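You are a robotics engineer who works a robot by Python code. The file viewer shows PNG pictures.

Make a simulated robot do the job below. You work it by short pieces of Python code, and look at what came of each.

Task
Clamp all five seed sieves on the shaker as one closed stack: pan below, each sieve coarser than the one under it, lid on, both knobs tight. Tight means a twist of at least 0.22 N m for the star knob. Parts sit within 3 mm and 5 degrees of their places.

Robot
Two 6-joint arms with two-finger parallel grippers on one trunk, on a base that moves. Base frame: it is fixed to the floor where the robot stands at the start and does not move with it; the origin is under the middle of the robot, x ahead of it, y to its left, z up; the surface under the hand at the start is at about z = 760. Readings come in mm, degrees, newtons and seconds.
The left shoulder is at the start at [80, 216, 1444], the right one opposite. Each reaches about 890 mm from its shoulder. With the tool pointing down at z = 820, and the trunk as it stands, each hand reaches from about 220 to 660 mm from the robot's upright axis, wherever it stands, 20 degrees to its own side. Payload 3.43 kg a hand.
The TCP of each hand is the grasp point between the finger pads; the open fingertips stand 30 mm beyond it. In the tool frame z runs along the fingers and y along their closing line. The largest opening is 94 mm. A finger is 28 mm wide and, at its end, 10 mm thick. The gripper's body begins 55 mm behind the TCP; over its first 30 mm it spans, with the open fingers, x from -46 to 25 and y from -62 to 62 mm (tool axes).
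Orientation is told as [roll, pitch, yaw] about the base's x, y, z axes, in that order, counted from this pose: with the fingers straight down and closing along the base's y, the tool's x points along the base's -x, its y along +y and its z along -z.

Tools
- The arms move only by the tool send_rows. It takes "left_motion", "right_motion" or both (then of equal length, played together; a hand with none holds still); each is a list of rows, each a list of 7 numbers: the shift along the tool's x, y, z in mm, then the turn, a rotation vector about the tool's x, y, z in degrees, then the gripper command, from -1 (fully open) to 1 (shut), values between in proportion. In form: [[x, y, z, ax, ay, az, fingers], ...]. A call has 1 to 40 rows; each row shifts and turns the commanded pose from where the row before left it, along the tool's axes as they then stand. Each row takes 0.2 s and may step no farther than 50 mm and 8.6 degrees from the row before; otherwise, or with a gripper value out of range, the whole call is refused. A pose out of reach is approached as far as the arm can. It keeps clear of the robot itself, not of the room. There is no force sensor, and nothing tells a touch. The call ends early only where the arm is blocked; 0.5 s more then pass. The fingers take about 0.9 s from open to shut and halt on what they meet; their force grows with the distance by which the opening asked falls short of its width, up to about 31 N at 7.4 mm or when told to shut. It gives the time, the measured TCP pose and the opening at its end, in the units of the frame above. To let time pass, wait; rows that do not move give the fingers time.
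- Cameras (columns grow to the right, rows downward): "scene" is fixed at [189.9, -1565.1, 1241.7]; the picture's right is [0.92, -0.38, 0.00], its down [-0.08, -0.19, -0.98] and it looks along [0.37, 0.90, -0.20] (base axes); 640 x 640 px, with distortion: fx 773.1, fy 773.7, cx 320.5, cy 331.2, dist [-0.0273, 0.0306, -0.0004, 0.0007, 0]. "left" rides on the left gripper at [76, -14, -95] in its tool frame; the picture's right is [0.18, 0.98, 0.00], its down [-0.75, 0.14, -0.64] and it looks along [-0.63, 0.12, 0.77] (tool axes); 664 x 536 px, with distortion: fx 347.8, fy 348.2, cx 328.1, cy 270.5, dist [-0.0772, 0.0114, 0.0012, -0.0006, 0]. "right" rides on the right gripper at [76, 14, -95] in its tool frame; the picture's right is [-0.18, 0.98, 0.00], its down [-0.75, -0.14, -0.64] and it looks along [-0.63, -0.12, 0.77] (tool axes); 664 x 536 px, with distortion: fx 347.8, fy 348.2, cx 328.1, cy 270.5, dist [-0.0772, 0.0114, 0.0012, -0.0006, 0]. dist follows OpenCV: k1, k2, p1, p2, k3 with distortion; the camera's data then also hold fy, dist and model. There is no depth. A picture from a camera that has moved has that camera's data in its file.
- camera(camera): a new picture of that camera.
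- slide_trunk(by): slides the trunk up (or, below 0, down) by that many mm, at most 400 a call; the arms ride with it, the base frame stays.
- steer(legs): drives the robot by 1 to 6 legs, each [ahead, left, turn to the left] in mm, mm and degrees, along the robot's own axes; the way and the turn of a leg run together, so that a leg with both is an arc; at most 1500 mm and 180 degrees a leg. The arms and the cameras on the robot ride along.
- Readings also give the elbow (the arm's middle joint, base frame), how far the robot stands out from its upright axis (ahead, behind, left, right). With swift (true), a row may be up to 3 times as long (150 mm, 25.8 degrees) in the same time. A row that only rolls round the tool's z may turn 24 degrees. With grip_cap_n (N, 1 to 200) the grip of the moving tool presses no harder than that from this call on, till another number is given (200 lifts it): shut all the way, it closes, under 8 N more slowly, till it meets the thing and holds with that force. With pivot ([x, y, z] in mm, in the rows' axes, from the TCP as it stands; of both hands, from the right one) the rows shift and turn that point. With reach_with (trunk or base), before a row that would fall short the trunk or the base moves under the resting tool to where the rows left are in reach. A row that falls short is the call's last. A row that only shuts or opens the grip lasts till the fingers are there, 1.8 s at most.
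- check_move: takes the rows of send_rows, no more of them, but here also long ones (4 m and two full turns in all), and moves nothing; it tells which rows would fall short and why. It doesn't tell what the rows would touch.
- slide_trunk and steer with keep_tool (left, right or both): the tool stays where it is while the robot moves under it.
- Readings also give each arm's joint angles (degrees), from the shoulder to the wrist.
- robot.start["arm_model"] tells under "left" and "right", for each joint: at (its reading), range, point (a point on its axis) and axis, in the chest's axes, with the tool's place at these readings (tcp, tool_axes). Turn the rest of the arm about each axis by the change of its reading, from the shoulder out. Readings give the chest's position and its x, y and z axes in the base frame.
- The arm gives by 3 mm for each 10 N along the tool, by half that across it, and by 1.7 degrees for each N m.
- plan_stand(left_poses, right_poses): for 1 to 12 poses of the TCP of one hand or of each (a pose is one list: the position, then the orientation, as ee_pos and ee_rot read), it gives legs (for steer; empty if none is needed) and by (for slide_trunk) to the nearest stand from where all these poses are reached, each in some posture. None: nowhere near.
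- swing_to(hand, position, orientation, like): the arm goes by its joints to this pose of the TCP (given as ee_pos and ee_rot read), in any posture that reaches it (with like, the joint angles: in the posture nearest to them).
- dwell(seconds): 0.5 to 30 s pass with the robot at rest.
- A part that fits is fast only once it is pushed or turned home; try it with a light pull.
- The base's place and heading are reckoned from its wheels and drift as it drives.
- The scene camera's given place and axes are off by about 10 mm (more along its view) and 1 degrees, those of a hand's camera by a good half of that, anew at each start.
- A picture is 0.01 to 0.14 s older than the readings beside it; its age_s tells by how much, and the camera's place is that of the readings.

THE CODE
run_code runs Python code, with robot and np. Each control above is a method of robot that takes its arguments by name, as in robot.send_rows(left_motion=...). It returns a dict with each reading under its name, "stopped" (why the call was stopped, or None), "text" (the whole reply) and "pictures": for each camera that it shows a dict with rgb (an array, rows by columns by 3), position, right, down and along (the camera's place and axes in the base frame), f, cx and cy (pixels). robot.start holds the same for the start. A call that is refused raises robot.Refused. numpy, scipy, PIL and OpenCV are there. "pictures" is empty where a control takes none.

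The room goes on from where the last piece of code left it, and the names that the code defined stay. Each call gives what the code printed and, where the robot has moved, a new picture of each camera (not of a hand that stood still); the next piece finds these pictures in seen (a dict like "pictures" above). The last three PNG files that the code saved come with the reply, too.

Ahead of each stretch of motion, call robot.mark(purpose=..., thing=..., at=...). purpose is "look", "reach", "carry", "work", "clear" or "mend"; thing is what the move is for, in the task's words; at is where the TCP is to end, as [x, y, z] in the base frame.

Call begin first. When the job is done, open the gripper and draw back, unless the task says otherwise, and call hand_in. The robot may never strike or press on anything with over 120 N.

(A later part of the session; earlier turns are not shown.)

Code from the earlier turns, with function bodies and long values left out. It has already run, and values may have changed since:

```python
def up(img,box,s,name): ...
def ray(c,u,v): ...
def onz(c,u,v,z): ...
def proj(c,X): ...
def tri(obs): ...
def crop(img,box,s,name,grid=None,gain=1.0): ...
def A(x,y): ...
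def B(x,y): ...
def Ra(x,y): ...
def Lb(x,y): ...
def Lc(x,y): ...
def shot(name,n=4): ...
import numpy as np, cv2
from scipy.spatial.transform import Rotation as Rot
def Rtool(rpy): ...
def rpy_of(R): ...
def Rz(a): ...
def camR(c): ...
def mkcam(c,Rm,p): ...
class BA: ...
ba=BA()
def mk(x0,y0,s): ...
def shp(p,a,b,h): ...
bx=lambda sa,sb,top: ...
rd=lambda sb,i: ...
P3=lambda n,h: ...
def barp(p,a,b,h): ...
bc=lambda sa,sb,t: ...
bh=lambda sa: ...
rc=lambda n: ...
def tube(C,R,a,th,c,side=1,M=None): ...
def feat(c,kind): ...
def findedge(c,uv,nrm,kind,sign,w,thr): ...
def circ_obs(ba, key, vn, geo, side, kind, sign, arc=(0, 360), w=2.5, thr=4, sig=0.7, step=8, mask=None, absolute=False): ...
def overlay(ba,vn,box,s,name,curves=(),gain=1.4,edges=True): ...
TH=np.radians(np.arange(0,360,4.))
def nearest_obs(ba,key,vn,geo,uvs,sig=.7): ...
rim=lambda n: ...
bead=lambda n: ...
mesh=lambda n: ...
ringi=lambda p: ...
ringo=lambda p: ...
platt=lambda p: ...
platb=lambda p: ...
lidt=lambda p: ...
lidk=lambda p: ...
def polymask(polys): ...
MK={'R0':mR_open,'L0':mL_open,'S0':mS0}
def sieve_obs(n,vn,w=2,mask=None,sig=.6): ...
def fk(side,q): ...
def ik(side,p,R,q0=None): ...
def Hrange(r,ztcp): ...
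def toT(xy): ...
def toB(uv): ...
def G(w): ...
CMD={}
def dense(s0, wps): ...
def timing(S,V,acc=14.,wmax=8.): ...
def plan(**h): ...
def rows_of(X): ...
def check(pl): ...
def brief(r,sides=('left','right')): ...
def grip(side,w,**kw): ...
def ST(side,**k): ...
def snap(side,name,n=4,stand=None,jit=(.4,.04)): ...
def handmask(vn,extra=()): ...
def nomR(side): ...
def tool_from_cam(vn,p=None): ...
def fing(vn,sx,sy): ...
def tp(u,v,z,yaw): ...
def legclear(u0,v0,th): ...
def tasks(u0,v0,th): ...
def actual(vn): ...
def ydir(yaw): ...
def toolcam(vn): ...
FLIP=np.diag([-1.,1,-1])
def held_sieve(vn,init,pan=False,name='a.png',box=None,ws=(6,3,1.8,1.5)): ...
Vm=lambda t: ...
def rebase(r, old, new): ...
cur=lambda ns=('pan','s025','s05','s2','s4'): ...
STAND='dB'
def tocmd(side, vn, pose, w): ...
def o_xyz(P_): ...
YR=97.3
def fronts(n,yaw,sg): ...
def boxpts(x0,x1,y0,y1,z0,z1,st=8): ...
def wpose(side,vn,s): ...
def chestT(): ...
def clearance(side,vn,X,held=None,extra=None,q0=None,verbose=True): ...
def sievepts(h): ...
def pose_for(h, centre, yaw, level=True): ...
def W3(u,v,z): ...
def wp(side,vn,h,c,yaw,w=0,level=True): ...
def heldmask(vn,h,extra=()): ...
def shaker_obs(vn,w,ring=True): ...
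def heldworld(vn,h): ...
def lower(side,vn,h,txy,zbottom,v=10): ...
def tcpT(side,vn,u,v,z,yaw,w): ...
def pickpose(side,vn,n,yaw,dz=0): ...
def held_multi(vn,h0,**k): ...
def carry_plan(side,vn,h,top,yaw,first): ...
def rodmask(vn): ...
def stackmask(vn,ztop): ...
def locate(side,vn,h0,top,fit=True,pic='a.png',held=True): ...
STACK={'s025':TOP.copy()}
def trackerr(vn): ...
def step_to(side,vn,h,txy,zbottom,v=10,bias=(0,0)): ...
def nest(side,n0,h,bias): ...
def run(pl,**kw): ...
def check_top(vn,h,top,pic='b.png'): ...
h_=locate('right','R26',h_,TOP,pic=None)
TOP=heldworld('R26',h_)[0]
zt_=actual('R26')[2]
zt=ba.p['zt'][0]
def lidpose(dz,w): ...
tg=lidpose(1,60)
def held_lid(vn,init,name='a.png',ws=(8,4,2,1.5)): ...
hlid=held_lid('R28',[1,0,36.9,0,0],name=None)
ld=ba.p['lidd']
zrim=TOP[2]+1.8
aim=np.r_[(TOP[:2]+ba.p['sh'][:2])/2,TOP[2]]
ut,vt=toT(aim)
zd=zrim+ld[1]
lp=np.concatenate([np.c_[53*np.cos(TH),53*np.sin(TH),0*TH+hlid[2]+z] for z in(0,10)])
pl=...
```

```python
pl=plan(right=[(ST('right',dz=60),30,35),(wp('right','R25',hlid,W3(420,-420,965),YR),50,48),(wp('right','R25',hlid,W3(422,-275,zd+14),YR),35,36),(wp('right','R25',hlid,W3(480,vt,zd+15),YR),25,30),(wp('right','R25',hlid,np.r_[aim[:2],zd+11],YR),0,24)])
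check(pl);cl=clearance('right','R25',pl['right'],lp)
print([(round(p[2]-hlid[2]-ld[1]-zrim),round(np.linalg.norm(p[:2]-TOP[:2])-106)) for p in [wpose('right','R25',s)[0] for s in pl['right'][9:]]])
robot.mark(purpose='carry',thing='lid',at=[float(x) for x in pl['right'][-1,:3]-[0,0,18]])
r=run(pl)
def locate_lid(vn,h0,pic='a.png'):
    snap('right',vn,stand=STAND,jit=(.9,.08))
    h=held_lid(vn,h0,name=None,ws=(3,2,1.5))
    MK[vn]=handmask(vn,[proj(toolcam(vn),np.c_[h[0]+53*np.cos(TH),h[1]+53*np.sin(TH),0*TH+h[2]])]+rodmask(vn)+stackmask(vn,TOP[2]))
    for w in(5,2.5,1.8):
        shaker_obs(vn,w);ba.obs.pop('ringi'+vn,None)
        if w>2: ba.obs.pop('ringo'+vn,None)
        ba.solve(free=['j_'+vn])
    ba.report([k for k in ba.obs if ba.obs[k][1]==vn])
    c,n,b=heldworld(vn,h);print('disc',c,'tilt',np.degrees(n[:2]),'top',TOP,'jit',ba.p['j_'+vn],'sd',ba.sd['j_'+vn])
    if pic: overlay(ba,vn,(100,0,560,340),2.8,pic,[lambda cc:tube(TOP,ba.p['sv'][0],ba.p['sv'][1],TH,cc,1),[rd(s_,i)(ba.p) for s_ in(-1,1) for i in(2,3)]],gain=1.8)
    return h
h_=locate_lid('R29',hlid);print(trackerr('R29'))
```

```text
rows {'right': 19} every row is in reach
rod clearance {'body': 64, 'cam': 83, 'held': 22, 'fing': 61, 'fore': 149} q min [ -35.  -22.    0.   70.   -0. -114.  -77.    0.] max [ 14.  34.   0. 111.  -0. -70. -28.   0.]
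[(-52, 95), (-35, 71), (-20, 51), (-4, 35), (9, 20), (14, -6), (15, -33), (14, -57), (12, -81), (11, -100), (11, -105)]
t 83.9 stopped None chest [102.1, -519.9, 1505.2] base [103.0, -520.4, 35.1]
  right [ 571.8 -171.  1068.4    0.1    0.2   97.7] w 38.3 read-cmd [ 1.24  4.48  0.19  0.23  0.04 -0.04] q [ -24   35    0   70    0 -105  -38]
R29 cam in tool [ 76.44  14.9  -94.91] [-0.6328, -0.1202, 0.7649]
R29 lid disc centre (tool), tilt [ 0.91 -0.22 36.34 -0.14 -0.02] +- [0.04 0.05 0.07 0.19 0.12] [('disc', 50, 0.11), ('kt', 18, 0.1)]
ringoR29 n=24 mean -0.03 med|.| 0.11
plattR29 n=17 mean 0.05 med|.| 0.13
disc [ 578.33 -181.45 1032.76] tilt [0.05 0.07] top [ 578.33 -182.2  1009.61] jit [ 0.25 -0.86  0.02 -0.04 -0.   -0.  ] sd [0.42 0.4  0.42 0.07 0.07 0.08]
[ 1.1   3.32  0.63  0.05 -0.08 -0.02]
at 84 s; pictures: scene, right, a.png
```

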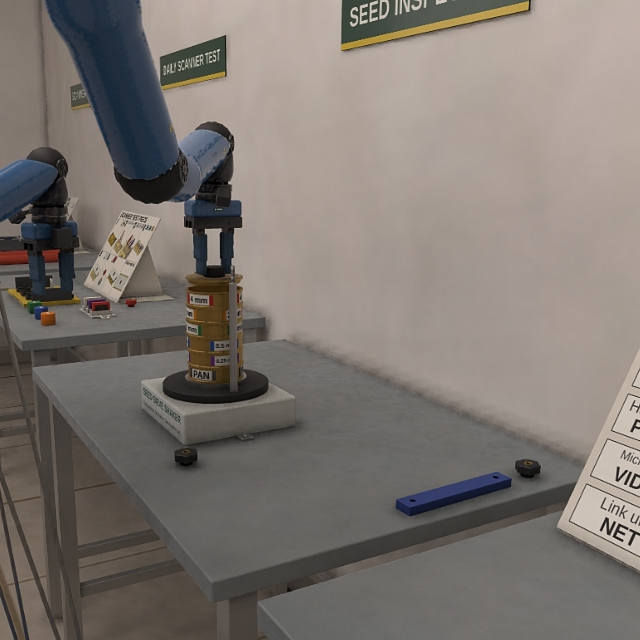

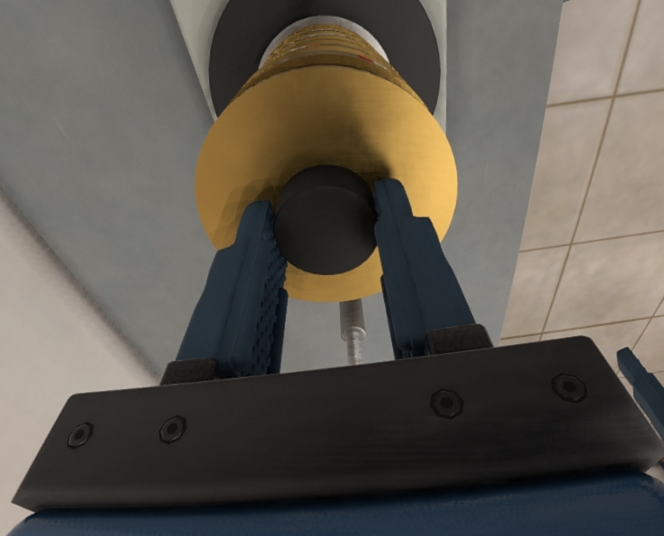

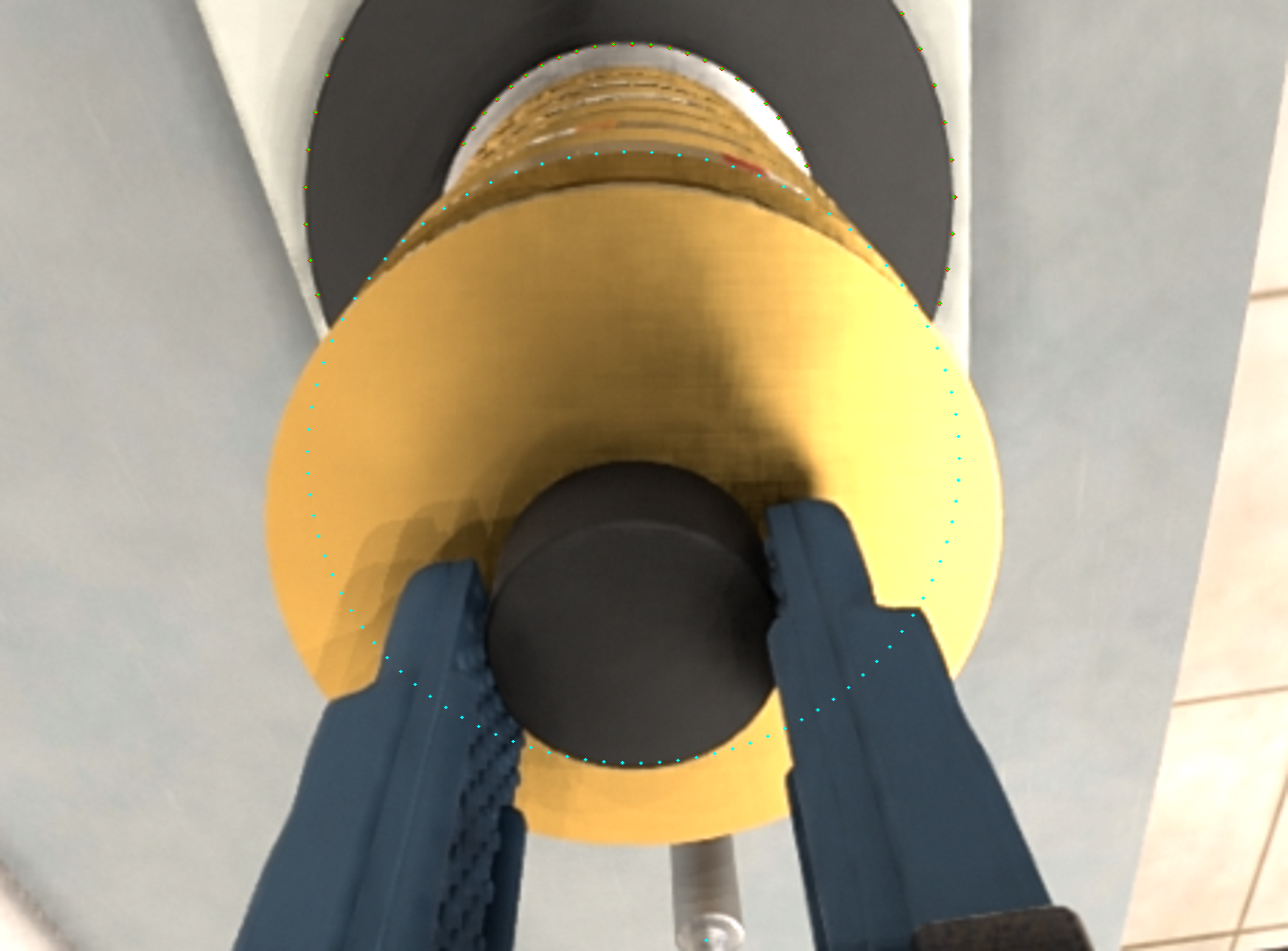

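```python
c=heldworld('R29',h_)[0];d=Rz(-ba.p[STAND][3])@np.r_[aim[:2]-c[:2]-[0.3,0.2],1011.0-c[2]];print(d)
pl=plan(right=[(ST('right',dx=d[0],dy=d[1],dz=-8),3,12),(ST('right',dx=d[0],dy=d[1],dz=d[2]),0,6)])
robot.mark(purpose='carry',thing='lid',at=[float(x) for x in pl['right'][-1,:3]])
r=run(pl)
h_=locate_lid('R30',h_);print(trackerr('R30'))
S=snap('scene','S30');crop(S['rgb'],(165,235,265,325),10,'b.png',gain=1.6)
```

```text
[  0.16  -0.93 -21.76]
t 84.9 stopped None chest [101.7, -520.1, 1505.4] base [103.0, -520.3, 35.1]
  right [ 572.  -174.  1049.    -0.1    0.    97.7] w 38.3 read-cmd [ 1.28  2.42  2.55  0.03 -0.16 -0.04] q [ -24   34    0   67    0 -102  -38]
R30 cam in tool [ 74.57  14.05 -95.92] [-0.6309, -0.1189, 0.7667]
R30 lid disc centre (tool), tilt [ 0.97 -0.24 36.32 -0.22 -0.09] +- [0.04 0.04 0.07 0.19 0.12] [('disc', 51, 0.11), ('kt', 18, 0.05)]
ringoR30 n=24 mean -0.02 med|.| 0.12
plattR30 n=18 mean -0.02 med|.| 0.09
disc [ 578.9  -182.99 1013.36] tilt [ 0.11 -0.05] top [ 578.33 -182.2  1009.61] jit [ 0.13 -1.08 -0.77 -0.05 -0.01 -0.  ] sd [0.4  0.38 0.38 0.07 0.07 0.08]
[ 1.47  2.74  2.98  0.02 -0.14 -0.09]
at 85 s; pictures: scene, right, a.png, b.png
```

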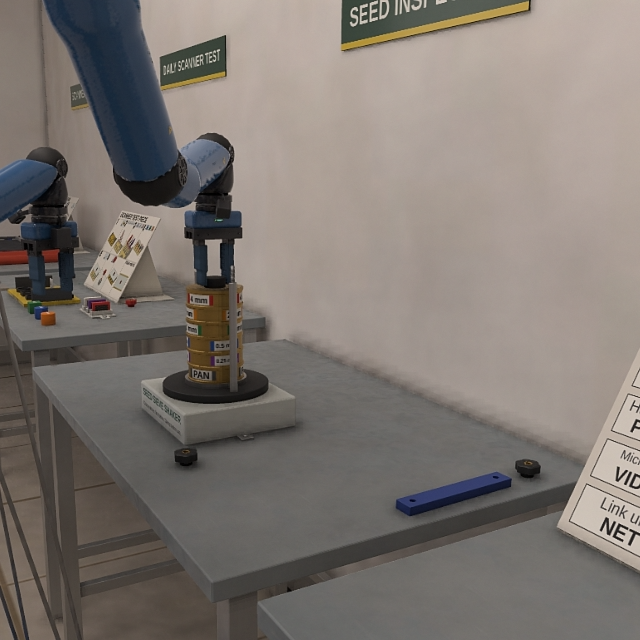

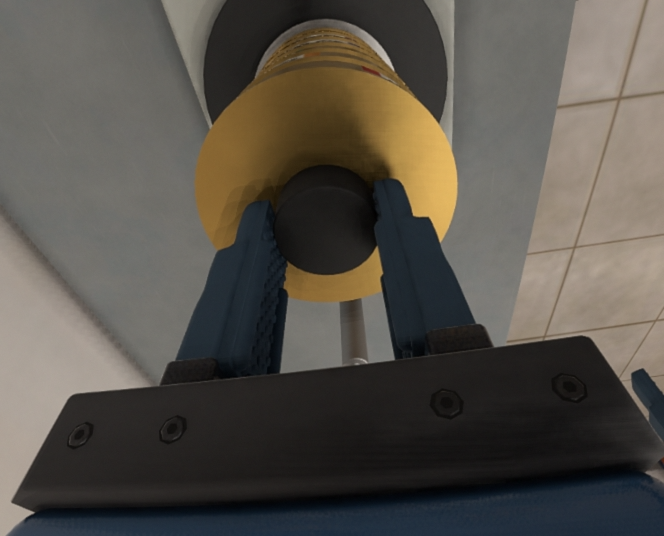

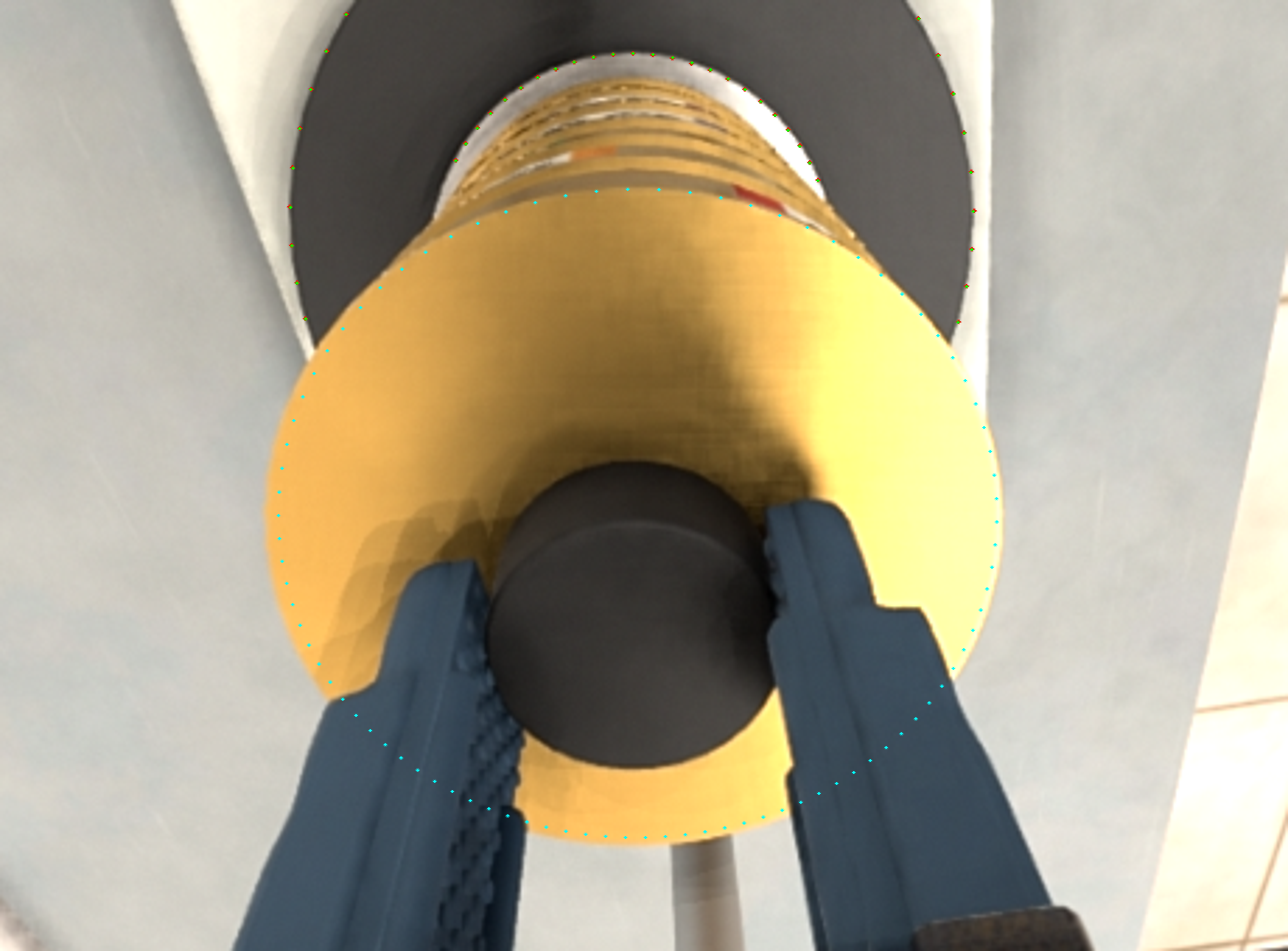

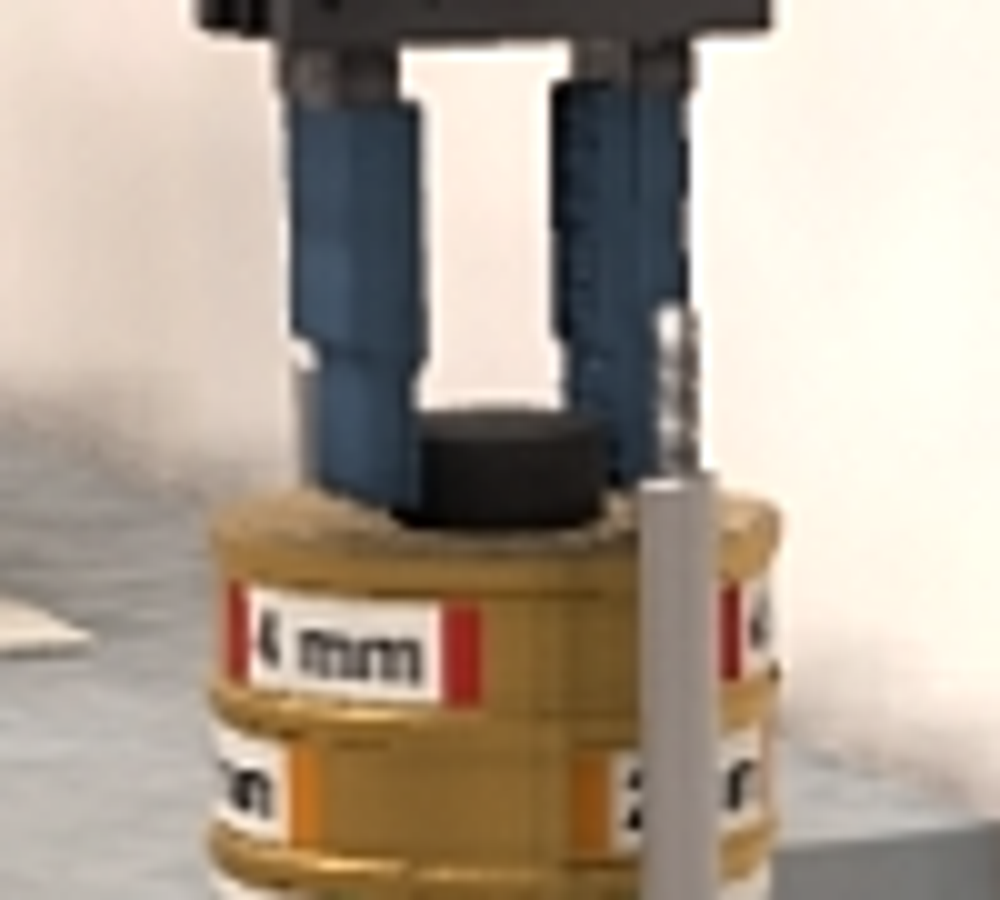

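```python
robot.mark(purpose='clear',thing='lid',at=[float(x) for x in ST('right',dz=30)[:3]])
r=grip('right',56)
h_=locate_lid('R31',h_,pic=None);LID=heldworld('R31',h_)[0];print(trackerr('R31'))
ba.add('rodR',shp(ba.p,0,-ba.p['rod'][0],0)[:2],3);ba.add('rodL',shp(ba.p,0,ba.p['rod'][0],0)[:2],3);ba.add('rr',[6,4],[.5,.4])
def cyl_obs(key,vn,n,ri,zs,w=3,thr=5,sig=.7,mask=None):
    c=ba.cam(vn);zs=np.array(zs,float);Z=np.r_[zs,zs];Sg=np.r_[np.ones(len(zs)),-np.ones(len(zs))]
    def F(p,c,Z=Z,Sg=Sg):
        v=p[n][:2]-c['position'][:2];d=np.linalg.norm(v);v=v/d;rr_=p['rr'][ri];k=rr_/np.sqrt(1-(rr_/d)**2)
        return np.c_[p[n][0]-Sg*k*v[1],p[n][1]+Sg*k*v[0],Z]
    X=F(ba.p,c);D=(X-c['position'])@camR(c);vis=(D[:,2]>10)&(np.hypot(D[:,0],D[:,1])<1.5*D[:,2])
    ba.obs.pop(key,None)
    if vis.sum()<3: return 0
    Z,Sg,X=Z[vis],Sg[vis],X[vis]
    uv=proj(c,X);t=proj(c,X+[0,0,.1])-uv;nn=np.c_[t[:,1],-t[:,0]];nn/=np.linalg.norm(nn,axis=1)[:,None]
    q,ok=findedge(ba.views[vn]['c'],uv,nn,'L',0,w,thr)
    if mask is not None: ok&=mask(q)
    if ok.sum()>=3:
        Z2,S2_=Z[ok],Sg[ok];ba.edge(key,vn,lambda p,c:F(p,c,Z2,S2_),q[ok],nn[ok],sig)
    return ok.sum()
# bring in the left views from the retreat
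for vn in('L17','L18'):
    MK[vn]=handmask(vn,rodmask(vn)+stackmask(vn,982))
    for w in(5,2.5,1.8):
        circ_obs(ba,'platb'+vn,vn,platb,1,'L',1,(105,255),w,20,.6,6,mask=MK[vn]);circ_obs(ba,'platt'+vn,vn,platt,1,'L',1,(-80,80),w,20,.6,6,mask=MK[vn]);ba.solve(free=['j_'+vn])
RV=['R5','R10','R15','R18','R23','R24','R25','R26'];LV=['L7','L9','L10','L13','L15','L16','L17','L18']
for w in(4,2):
    for vn in RV: cyl_obs('rodR'+vn,vn,'rodR',0,np.arange(850,1025,8),w,mask=handmask(vn))
    for vn in LV: cyl_obs('rodL'+vn,vn,'rodL',0,np.arange(850,1025,8),w,mask=handmask(vn))
    for vn in('R29','R30','R31'):
        cyl_obs('rodL'+vn,vn,'rodL',0,np.arange(1000,1028,3),w,mask=handmask(vn,[[(190,60),(460,60),(460,303),(190,303)]]))
    for vn in('S0','S20'):
        cyl_obs('rodL'+vn,vn,'rodL',0,np.arange(992,1028,5),min(w,1.5));cyl_obs('rodR'+vn,vn,'rodR',0,np.arange(992,1028,5) if vn=='S20' else np.arange(880,1028,10),min(w,1.5))
    ba.solve(free=['rodR','rodL','rr'])
ba.show(['rodR','rodL','rr']);print(shp(ba.p,0,-ba.p['rod'][0],0),shp(ba.p,0,ba.p['rod'][0],0),np.linalg.norm(ba.p['rodR']-ba.p['rodL']))
ba.report([k for k in ba.obs if k.startswith('rod')])
overlay(ba,'L18',(480,150,664,430),4.5,'a.png',gain=1.6);overlay(ba,'R23',(0,0,260,70),5,'b.png',gain=1.6);overlay(ba,'R29',(320,285,390,375),11,'c.png',gain=1.6)
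```

```text
t 85.7 stopped None chest [102.3, -519.8, 1505.1] base [103.0, -520.4, 35.1]
  right [ 572.2 -172.3 1046.4    0.     0.    97.7] w 56.3 read-cmd [ 1.48  4.12 -0.05  0.13 -0.16 -0.04] q [ -24   34    0   67    0 -101  -38]
R31 cam in tool [ 75.75  15.19 -95.4 ] [-0.6307, -0.1193, 0.7668]
R31 lid disc centre (tool), tilt [ 0.47 -0.41 33.16 -0.08 -0.03] +- [0.05 0.04 0.07 0.16 0.11] [('disc', 49, 0.09), ('kt', 24, 0.01), ('kb', 4, 0.29)]
ringoR31 n=23 mean -0.01 med|.| 0.13
plattR31 n=18 mean -0.02 med|.| 0.15
disc [ 578.38 -182.89 1013.45] tilt [-0.06  0.05] top [ 578.33 -182.2  1009.61] jit [ 0.21 -1.78 -0.67 -0.08 -0.01 -0.  ] sd [0.4  0.38 0.38 0.07 0.07 0.08]
[ 0.84  2.34 -0.1  -0.   -0.08  0.01]
rodR [589.74, -263.12] +- [0.2, 0.0]
rodL [568.67, -101.1] +- [0.1, 0.0]
rr [6.93, 4.0] +- [0.0, 0.4]
[ 589.65 -263.37  759.11] [ 568.84 -100.95  759.11] 163.38422309359495
rodRR5 n=10 mean 0.33 med|.| 0.28
rodRR10 n=13 mean 0.27 med|.| 0.17
rodRR15 n=16 mean 0.18 med|.| 0.15
rodRR18 n=13 mean 0.23 med|.| 0.20
rodRR23 n=22 mean -0.54 med|.| 0.58
rodRR24 n=22 mean 0.03 med|.| 0.11
rodRR25 n=22 mean -0.23 med|.| 0.17
rodRR26 n=22 mean -0.14 med|.| 0.17
rodLL7 n=35 mean 0.32 med|.| 0.34
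rodLL9 n=31 mean -0.14 med|.| 0.17
rodLL10 n=31 mean -0.14 med|.| 0.14
rodLL13 n=38 mean 0.17 med|.| 0.24
rodLL15 n=38 mean -0.03 med|.| 0.15
rodLL16 n=39 mean 0.18 med|.| 0.29
rodLL17 n=44 mean -0.45 med|.| 0.49
rodLL18 n=43 mean -0.12 med|.| 0.19
rodLR29 n=12 mean -0.73 med|.| 0.73
rodLR30 n=19 mean 0.25 med|.| 0.31
rodLR31 n=16 mean -0.36 med|.| 0.37
rodLS0 n=12 mean -0.64 med|.| 0.35
rodRS0 n=26 mean -0.08 med|.| 0.13
rodLS20 n=16 mean 0.06 med|.| 0.30
rodRS20 n=16 mean -0.03 med|.| 0.10
at 86 s; pictures: scene, right, a.png, b.png, c.png
```

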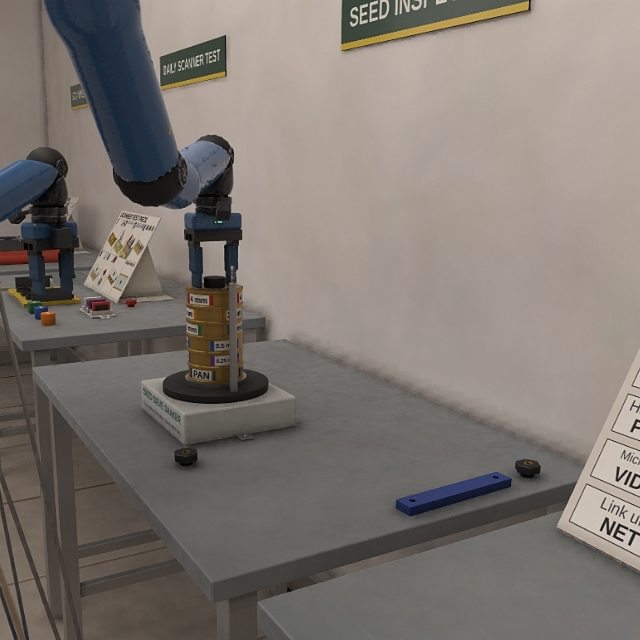

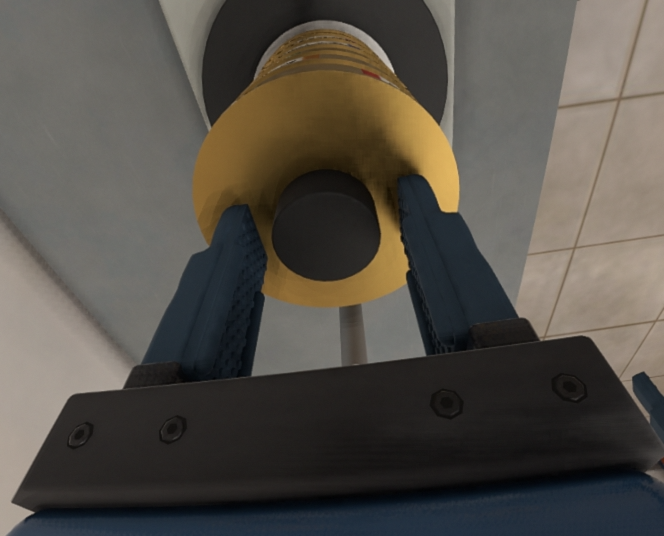

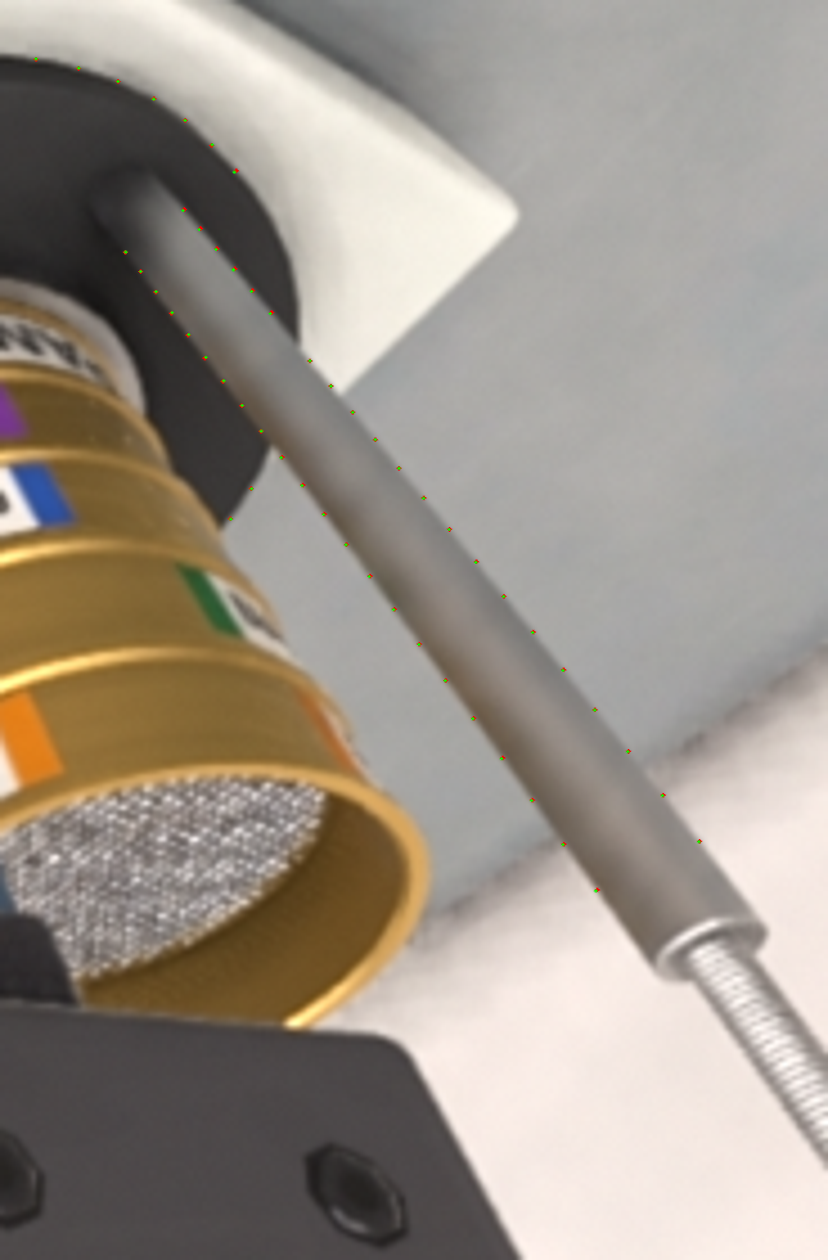

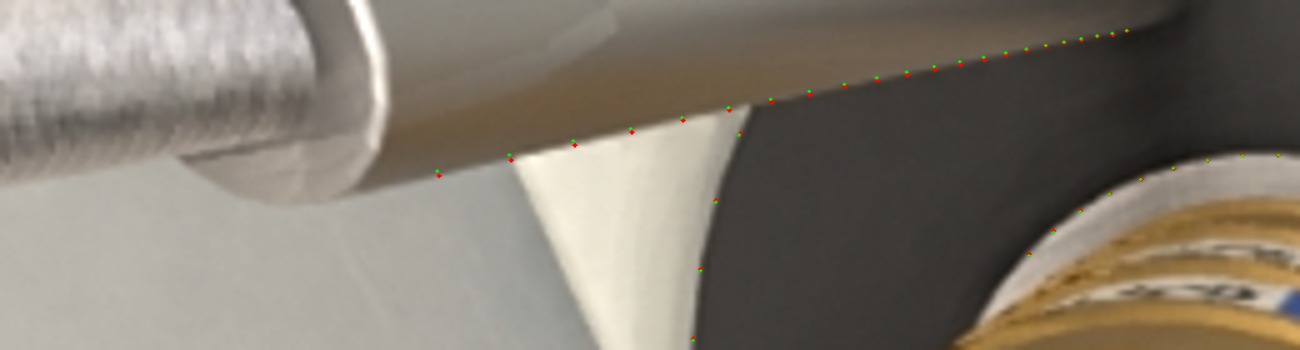

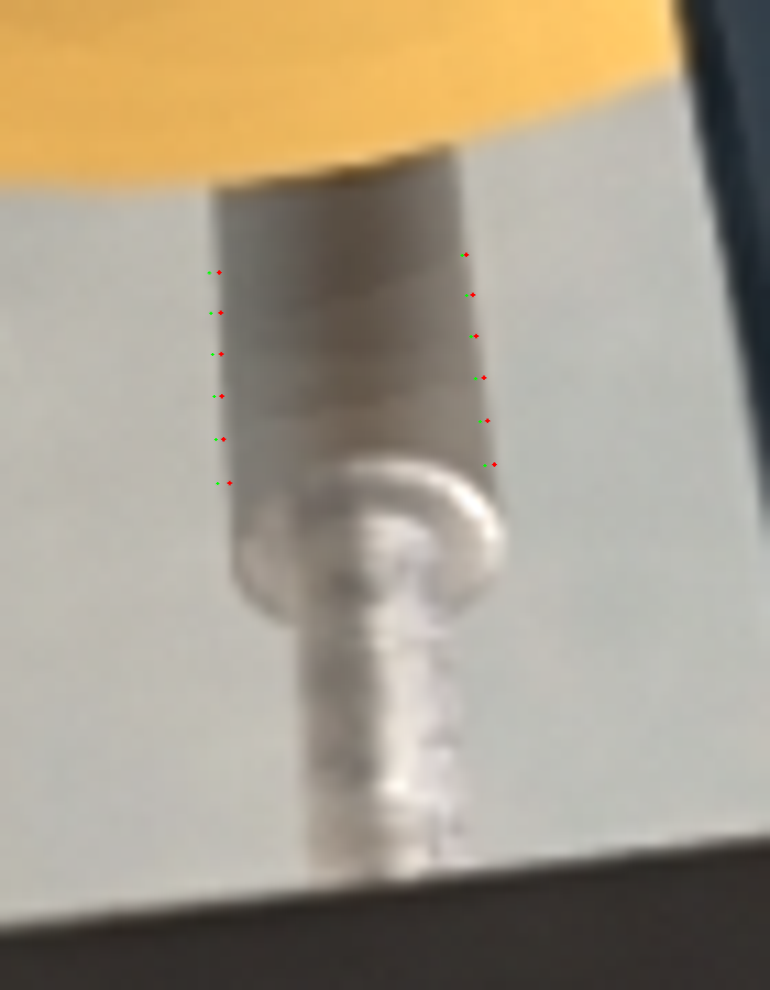

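```python
ba.add('hole',5.2,2)
hole=lambda s_:(lambda p:(bh(s_)(p),p['hole'][0],0))
for w in(3,1.5):
    circ_obs(ba,'hole2R2','R2',hole(1),1,'L',1,(0,360),w,5,.5,20);circ_obs(ba,'hole1R2','R2',hole(-1),1,'B',1,(0,360),w,5,.5,20);ba.solve(free=['hole'])
ba.show(['hole','bar','bard'])
YB=ba.p['bar'][2];gb=barp(ba.p,-17,0,0);zt=ba.p['zt'][0]
tg=tocmd('right','R31',np.r_[gb[:2],zt+32.5+66,0,0,YB],52);zt_=actual('R31')[2]
pl=plan(right=[(ST('right',dz=30),12,25),(tcpT('right','R31',635,-262,zt_+30,YR-8,54),45,38),(tcpT('right','R31',690,-480,1000,55,52),90,48),(tg,0,45)])
check(pl);cl=clearance('right','R31',pl['right']);print(pl['right'].round(0)[:,[0,1,2,5]].tolist())
```

```text
hole [4.71] +- [0.1]
bar [809.81, -658.97, 9.51] +- [0.8, 0.8, 0.1]
bard [99.5, 15.79, 13.2] +- [0.3, 0.2, 0.5]
rows {'right': 18} every row is in reach
rod clearance {'body': 47, 'cam': 61, 'fing': 48, 'fore': 133} q min [ -25.   23.    0.   38.   -0. -106.  -38.    0.] max [ 35.  42.   0.  71.   0. -69. -10.   0.]
[[571.0, -176.0, 1046.0, 98.0], [571.0, -176.0, 1053.0, 98.0], [573.0, -176.0, 1072.0, 98.0], [604.0, -175.0, 1076.0, 95.0], [642.0, -179.0, 1074.0, 90.0], [670.0, -209.0, 1063.0, 84.0], [687.0, -249.0, 1048.0, 77.0], [703.0, -290.0, 1033.0, 70.0], [719.0, -331.0, 1018.0, 64.0], [733.0, -371.0, 1001.0, 57.0], [744.0, -411.0, 983.0, 50.0], [752.0, -450.0, 964.0, 44.0], [759.0, -488.0, 944.0, 38.0], [766.0, -526.0, 924.0, 31.0], [773.0, -565.0, 904.0, 25.0], [780.0, -602.0, 885.0, 19.0], [786.0, -631.0, 869.0, 14.0], [789.0, -648.0, 860.0, 11.0], [790.0, -654.0, 857.0, 10.0]]
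at 86 s; pictures: scene
```

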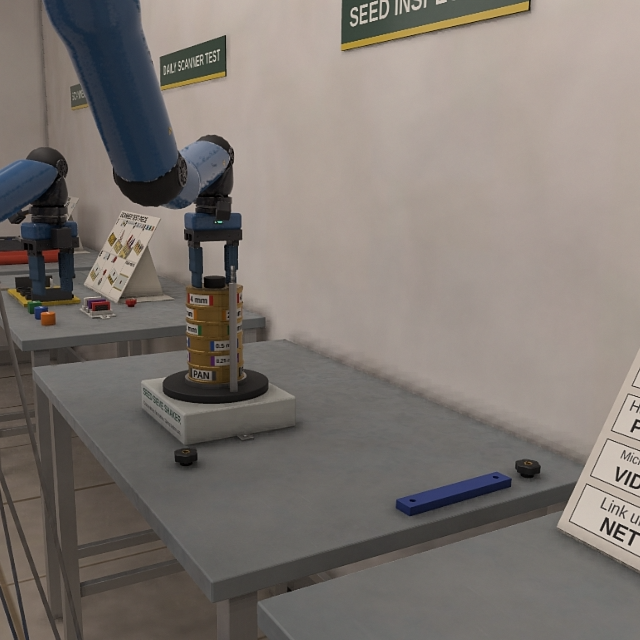

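```python
robot.mark(purpose='reach',thing='clamp bar',at=[float(x) for x in tg[:3]-[0,0,66]])
r=run(pl)
R32=snap('right','R32',stand='dB',jit=(.9,.08))
def seg_obs(b,key,vn,fa,fb,fin,kind,sign,w,thr=5,sig=.5,n=20,mask=None,t0=.03,t1=.97):
    # straight edge from fa(p) to fb(p); fin(p) is a point on the inner side; sign: change going outward
    c=b.cam(vn);t=np.linspace(t0,t1,n)
    F=lambda p,c,t=t:fa(p)+t[:,None]*(fb(p)-fa(p))
    X=F(b.p,c);uv=proj(c,X);d=fb(b.p)-fa(b.p);tt=proj(c,X+d*1e-4)-uv;nn=np.c_[tt[:,1],-tt[:,0]];nn/=np.linalg.norm(nn,axis=1)[:,None]
    e=fin(b.p)-fa(b.p);e=e-d*(e@d)/(d@d);nn*=-np.sign(((proj(c,X+e*.01)-uv)*nn).sum(1))[:,None]
    q,ok=findedge(b.views[vn]['c'],uv,nn,kind,sign,w,thr)
    if mask is not None: ok&=mask(q)
    b.obs.pop(key,None)
    if ok.sum()>=2:
        t2=t[ok];b.edge(key,vn,lambda p,c:F(p,c,t2),q[ok],nn[ok],sig)
corn=lambda:np.array([bc(a_,b_,t_)(ba.p) for a_ in(-1,1) for b_ in(-1,1) for t_ in(0,1)])
overlay(ba,'R32',(180,0,500,380),3,'a.png',[corn(),tube(*hole(1)(ba.p),TH[::6],None),tube(*hole(-1)(ba.p),TH[::6],None)],gain=1.6)
```

```text
t 89.7 stopped None chest [102.0, -520.1, 1505.2] base [103.0, -520.4, 35.1]
  right [ 788.9 -653.3  858.1    0.     0.5    9.8] w 52.3 read-cmd [-0.85  0.72  0.65 -0.    0.42 -0.15] q [ 35  31   0  38   0 -69 -10]
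R32 cam in tool [ 75.52  16.45 -95.34] [-0.6305, -0.117, 0.7673]
at 90 s; pictures: scene, right, a.png
```

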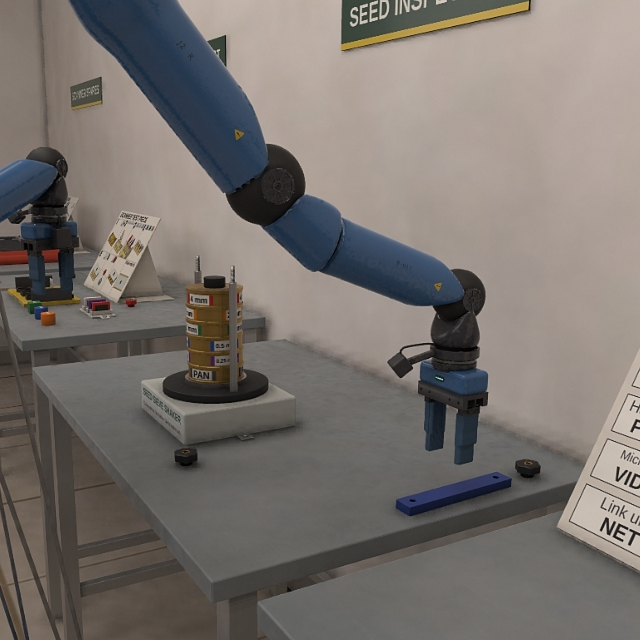

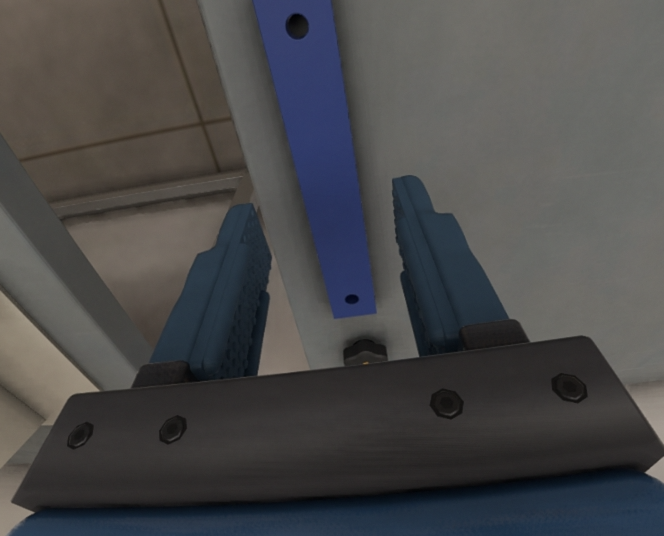

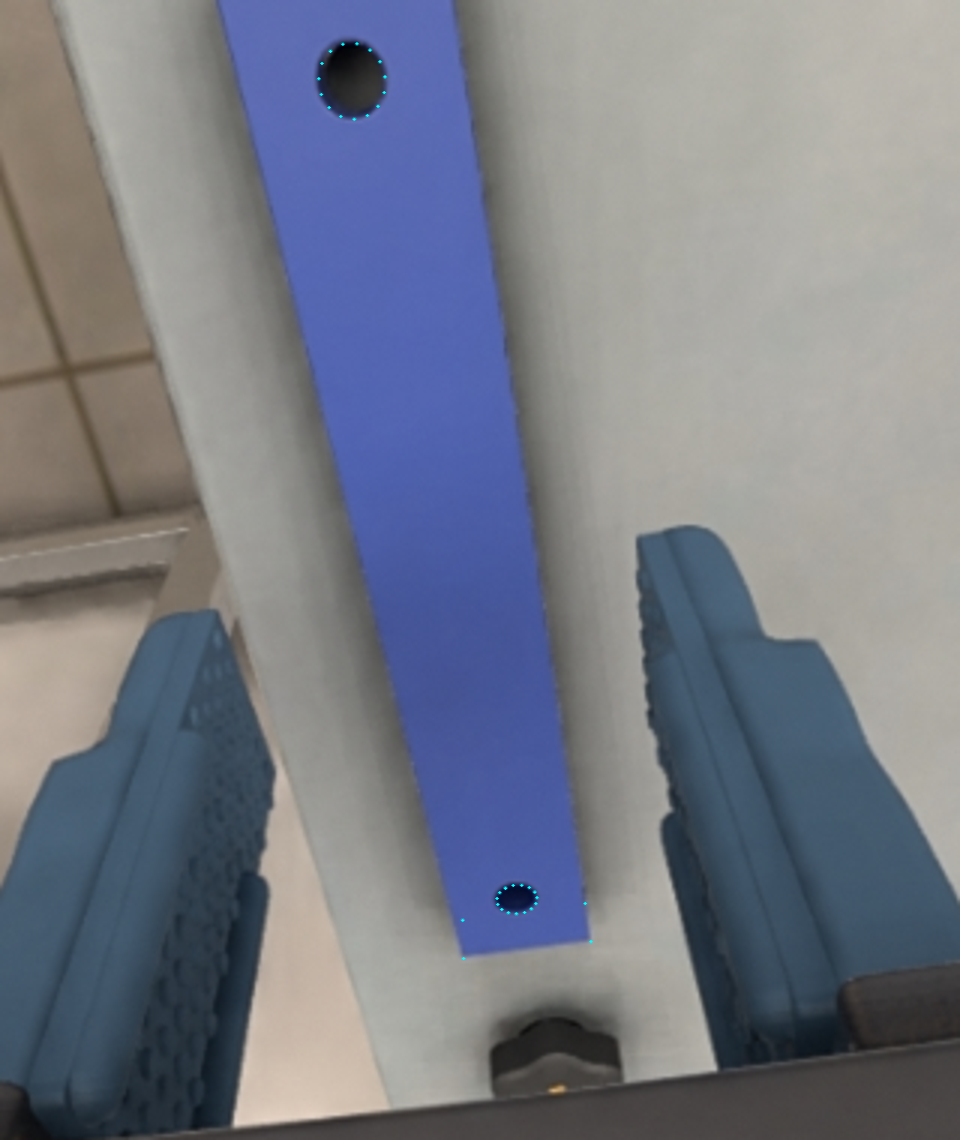

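```python
mid=lambda p:barp(p,0,0,p['bard'][2]);MK['R32']=handmask('R32')
for w in(3,1.5):
    circ_obs(ba,'hole1R32','R32',hole(-1),1,'B',1,(0,360),w,5,.4,15);circ_obs(ba,'hole2R32','R32',hole(1),1,'B',1,(0,360),w,5,.4,30)
    seg_obs(ba,'barE1R32','R32',bc(-1,1,1),bc(1,1,1),mid,'B',-1,w,mask=MK['R32']);seg_obs(ba,'barE2R32','R32',bc(-1,-1,1),bc(1,-1,1),mid,'B',-1,w,mask=MK['R32'])
    seg_obs(ba,'barE3R32','R32',bc(1,-1,1),bc(1,1,1),mid,'B',-1,w,n=6,t0=.15,t1=.85)
    ba.solve(free=['j_R32','bar','bard','hole'])
ba.report([k for k in ba.obs if ba.obs[k][1]=='R32']);ba.show(['j_R32','bar','bard','hole','rod'])
a=actual('R32');print(a,'bar centre in tool',tool_from_cam('R32')[0].T@(mid(ba.p)-a[:3]),'yaw diff',ba.p['bar'][2]-a[5])
by=float(ba.p['zt'][0]+32.0-a[2]);print(by)
r=robot.slide_trunk(by=by)
for k in CMD: CMD[k][2]+=by
brief(r);print(r['trunk travel left (down, up)'])
R33=snap('right','R33',stand='dB',jit=(.9,.08))
def held_bar(vn,init,name='a.png',ws=(6,3,1.5),tiltsd=.5):
    # h: centre of the top face (tool), rotation vector (tool)
    b=BA();b.add('camX',np.zeros(6));c=toolcam(vn);b.view(vn,c,'X');b.add('h',init,[20,20,20,tiltsd,tiltsd*2,3])
    bd=ba.p['bard'];L=ba.p['rod'][0];rh=ba.p['hole'][0]
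    Q=lambda p:Rot.from_rotvec(np.radians(p['h'][3:])).as_matrix()
    P_=lambda x,y:(lambda p:p['h'][:3]+Q(p)@[x,y,0]);m=handmask(vn)
    for w in ws:
        circ_obs(b,'h1',vn,lambda p:(P_(L,0)(p),rh,0,Q(p)@FLIP),1,'B',1,(0,360),w,5,.4,12)
        circ_obs(b,'h2',vn,lambda p:(P_(-L,0)(p),rh,0,Q(p)@FLIP),1,'B',1,(0,360),w,5,.4,30,mask=m)
        for s_ in(-1,1): seg_obs(b,'e%d'%s_,vn,P_(bd[0],s_*bd[1]),P_(-bd[0],s_*bd[1]),P_(0,0),'B',-1,w,thr=8,n=60,mask=m)
        b.solve(free=['h'])
    print(vn,'bar top centre (tool), rot',b.p['h'],'+-',b.sd['h'],[(k,len(o[3][0]),round(float(np.median(abs(b.res1(o,b.p,{})*o[4]))),2)) for k,o in b.obs.items()])
    if name: overlay(b,vn,(180,0,500,380),3,name)
    return b.p['h'].copy()
Rt,pt=tool_from_cam('R33');hb=held_bar('R33',np.r_[Rt.T@(mid(ba.p)-pt),0,0,0])
```

```text
hole1R32 n=24 mean 0.03 med|.| 0.11
hole2R32 n=12 mean -0.20 med|.| 0.20
barE1R32 n=19 mean -0.01 med|.| 0.08
barE2R32 n=20 mean 0.00 med|.| 0.08
barE3R32 n=6 mean -0.02 med|.| 0.05
j_R32 [0.12, -0.03, 0.21, -0.0, -0.0, 0.02] +- [0.2, 0.3, 0.3, 0.1, 0.1, 0.0]
bar [809.74, -659.04, 9.51] +- [0.1, 0.1, 0.0]
bard [99.45, 15.9, 13.38] +- [0.2, 0.0, 0.2]
hole [4.74] +- [0.0]
rod [81.87, 77.46, 273.2, 303.06] +- [0.3, 1.1, 1.1, 1.1]
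[ 791.53 -660.97  859.19   -0.04    0.53    9.5 ] bar centre in tool [-19.08  -1.05  86.53] yaw diff 0.004542249682460309
-68.07917030571207
t 91.1 stopped None chest [100.7, -519.2, 1439.1] base [103.0, -520.4, 35.1]
  left [296.6 -10.2 954.3   0.2   0.2 -59.2] w 50.3 read-cmd [-1.84  2.11  0.1   0.29  0.19  0.12] q [  13    6    0  105    0 -111 -108]
  right [ 789.1 -651.7  791.2    0.     0.5    9.8] w 52.3 read-cmd [-0.65  2.32  1.83 -0.    0.42 -0.15] q [ 35  31   0  38   0 -69 -10]
[-770.0, 70.0]
R33 cam in tool [ 75.16  14.46 -95.05] [-0.6309, -0.1202, 0.7665]
R33 bar top centre (tool), rot [-18.75  -1.95  19.38  -0.21  -0.19   0.11] +- [0.03 0.03 0.2  0.44 0.17 0.03] [('h1', 30, 0.2), ('e-1', 48, 0.1), ('e1', 46, 0.09)]
at 91 s; pictures: scene, right, left, a.png
```

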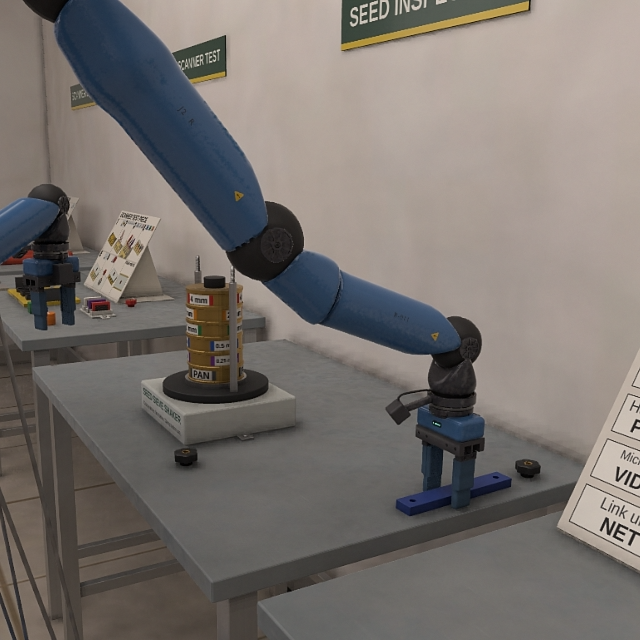

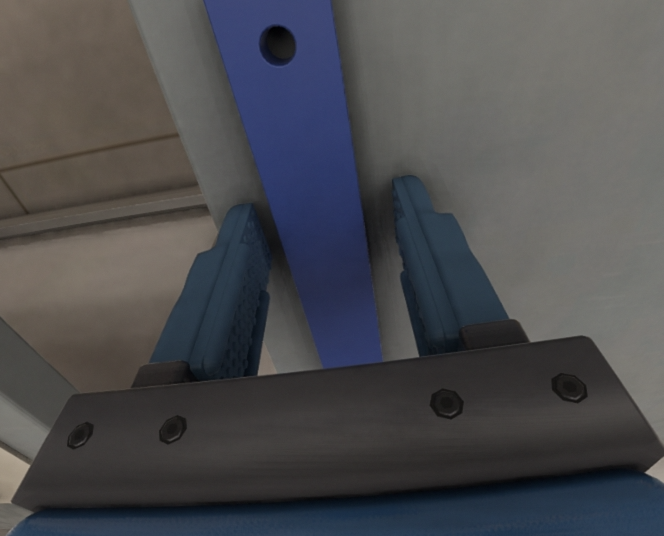

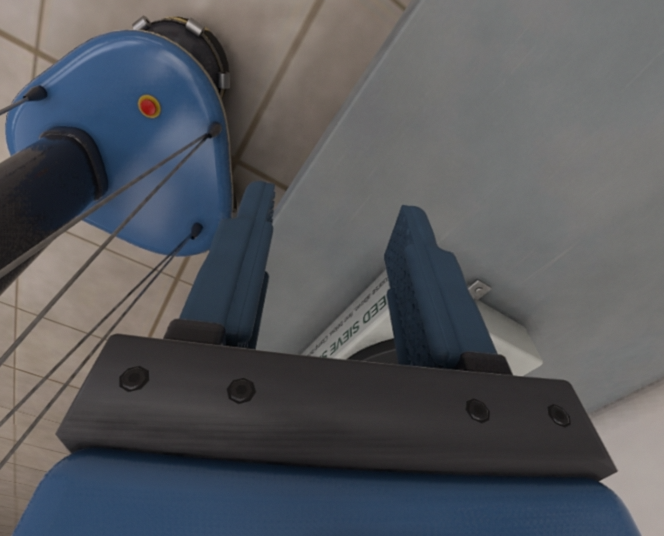

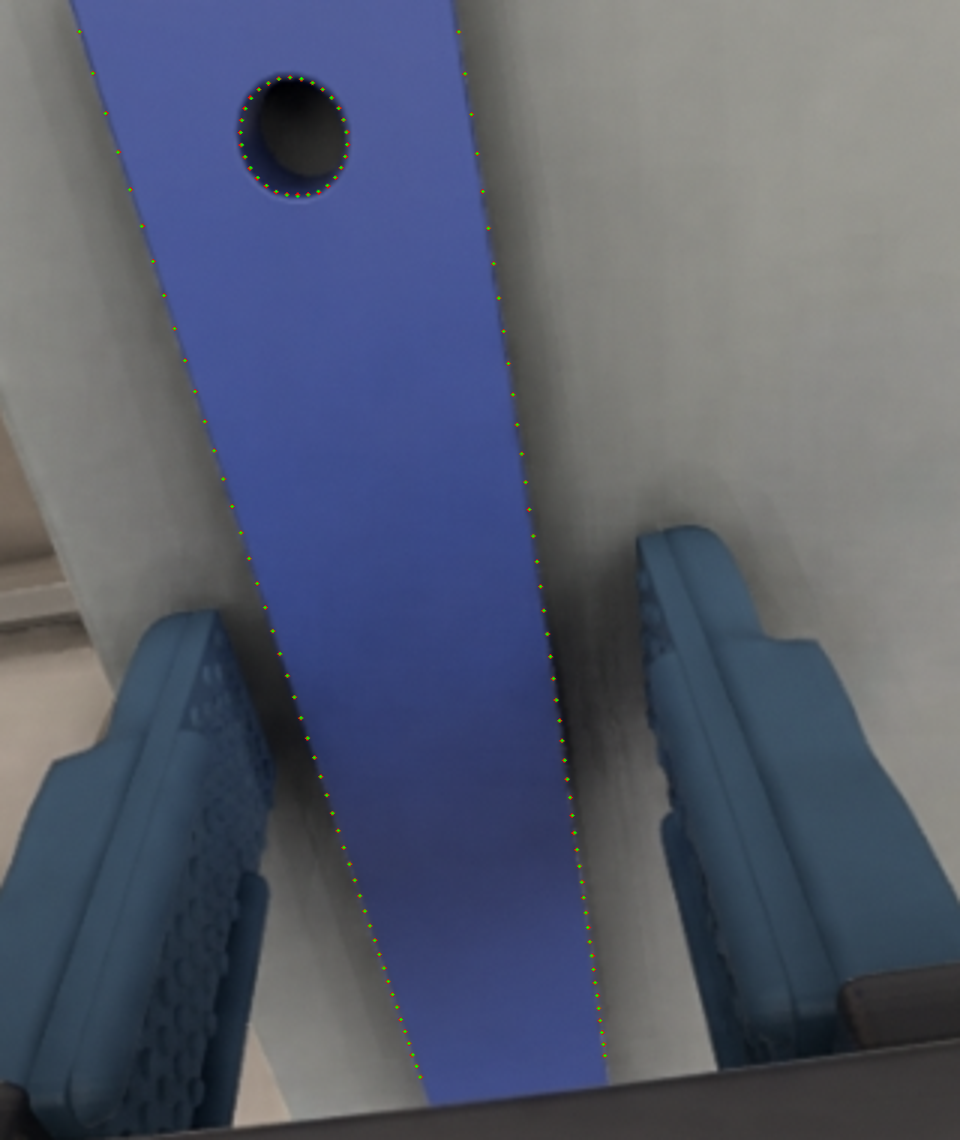

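```python
r=grip('right',0)
R34=snap('right','R34',stand='dB',jit=(.9,.08));hb0=held_bar('R34',hb*[1,0,1,1,1,0],name=None)
robot.mark(purpose='carry',thing='clamp bar',at=o_xyz(shp(ba.p,0,-18.7,306)))
by=69.
r=robot.slide_trunk(by=by)
for k in CMD: CMD[k][2]+=by
brief(r);print(r['trunk travel left (down, up)'])
R35=snap('right','R35',stand='dB',jit=(.9,.08));hb=held_bar('R35',hb0,tiltsd=1.)
```

```text
t 92.0 stopped None chest [100.7, -519.2, 1439.1] base [102.9, -520.4, 35.1]
  right [ 789.5 -651.7  790.8    0.     0.5    9.8] w 31.7 read-cmd [-0.25  2.32  1.43 -0.    0.42 -0.15] q [ 35  31   0  37   0 -69 -10]
R34 cam in tool [ 75.16  14.46 -95.15] [-0.6306, -0.1193, 0.7669]
R34 bar top centre (tool), rot [-18.56  -0.29  18.9   -0.51  -0.15   0.27] +- [0.03 0.14 0.54 0.45 0.44 0.11] [('h1', 30, 0.15), ('e-1', 31, 0.1), ('e1', 15, 0.09)]
t 93.5 stopped None chest [101.5, -519.5, 1507.4] base [103.0, -520.4, 35.1]
  left [ 297.1  -10.7 1021.4    0.1    0.2  -59.2] w 50.3 read-cmd [-1.34  1.61 -1.8   0.19  0.19  0.12] q [  13    6    0  105    0 -110 -107]
  right [ 788.8 -652.4  859.7    0.     0.6    9.8] w 31.7 read-cmd [-0.95  1.62  1.33 -0.    0.52 -0.15] q [ 35  31   0  37   0 -69 -10]
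[-839.0, 1.0]
R35 cam in tool [ 75.27  15.27 -93.72] [-0.6308, -0.1194, 0.7667]
R35 bar top centre (tool), rot [-18.53  -0.38  19.24  -1.13   0.15   0.34] +- [0.04 0.15 0.58 0.72 0.48 0.13] [('h1', 30, 0.2), ('e-1', 31, 0.09), ('e1', 15, 0.11)]
at 93 s; pictures: scene, right, left, a.png
```

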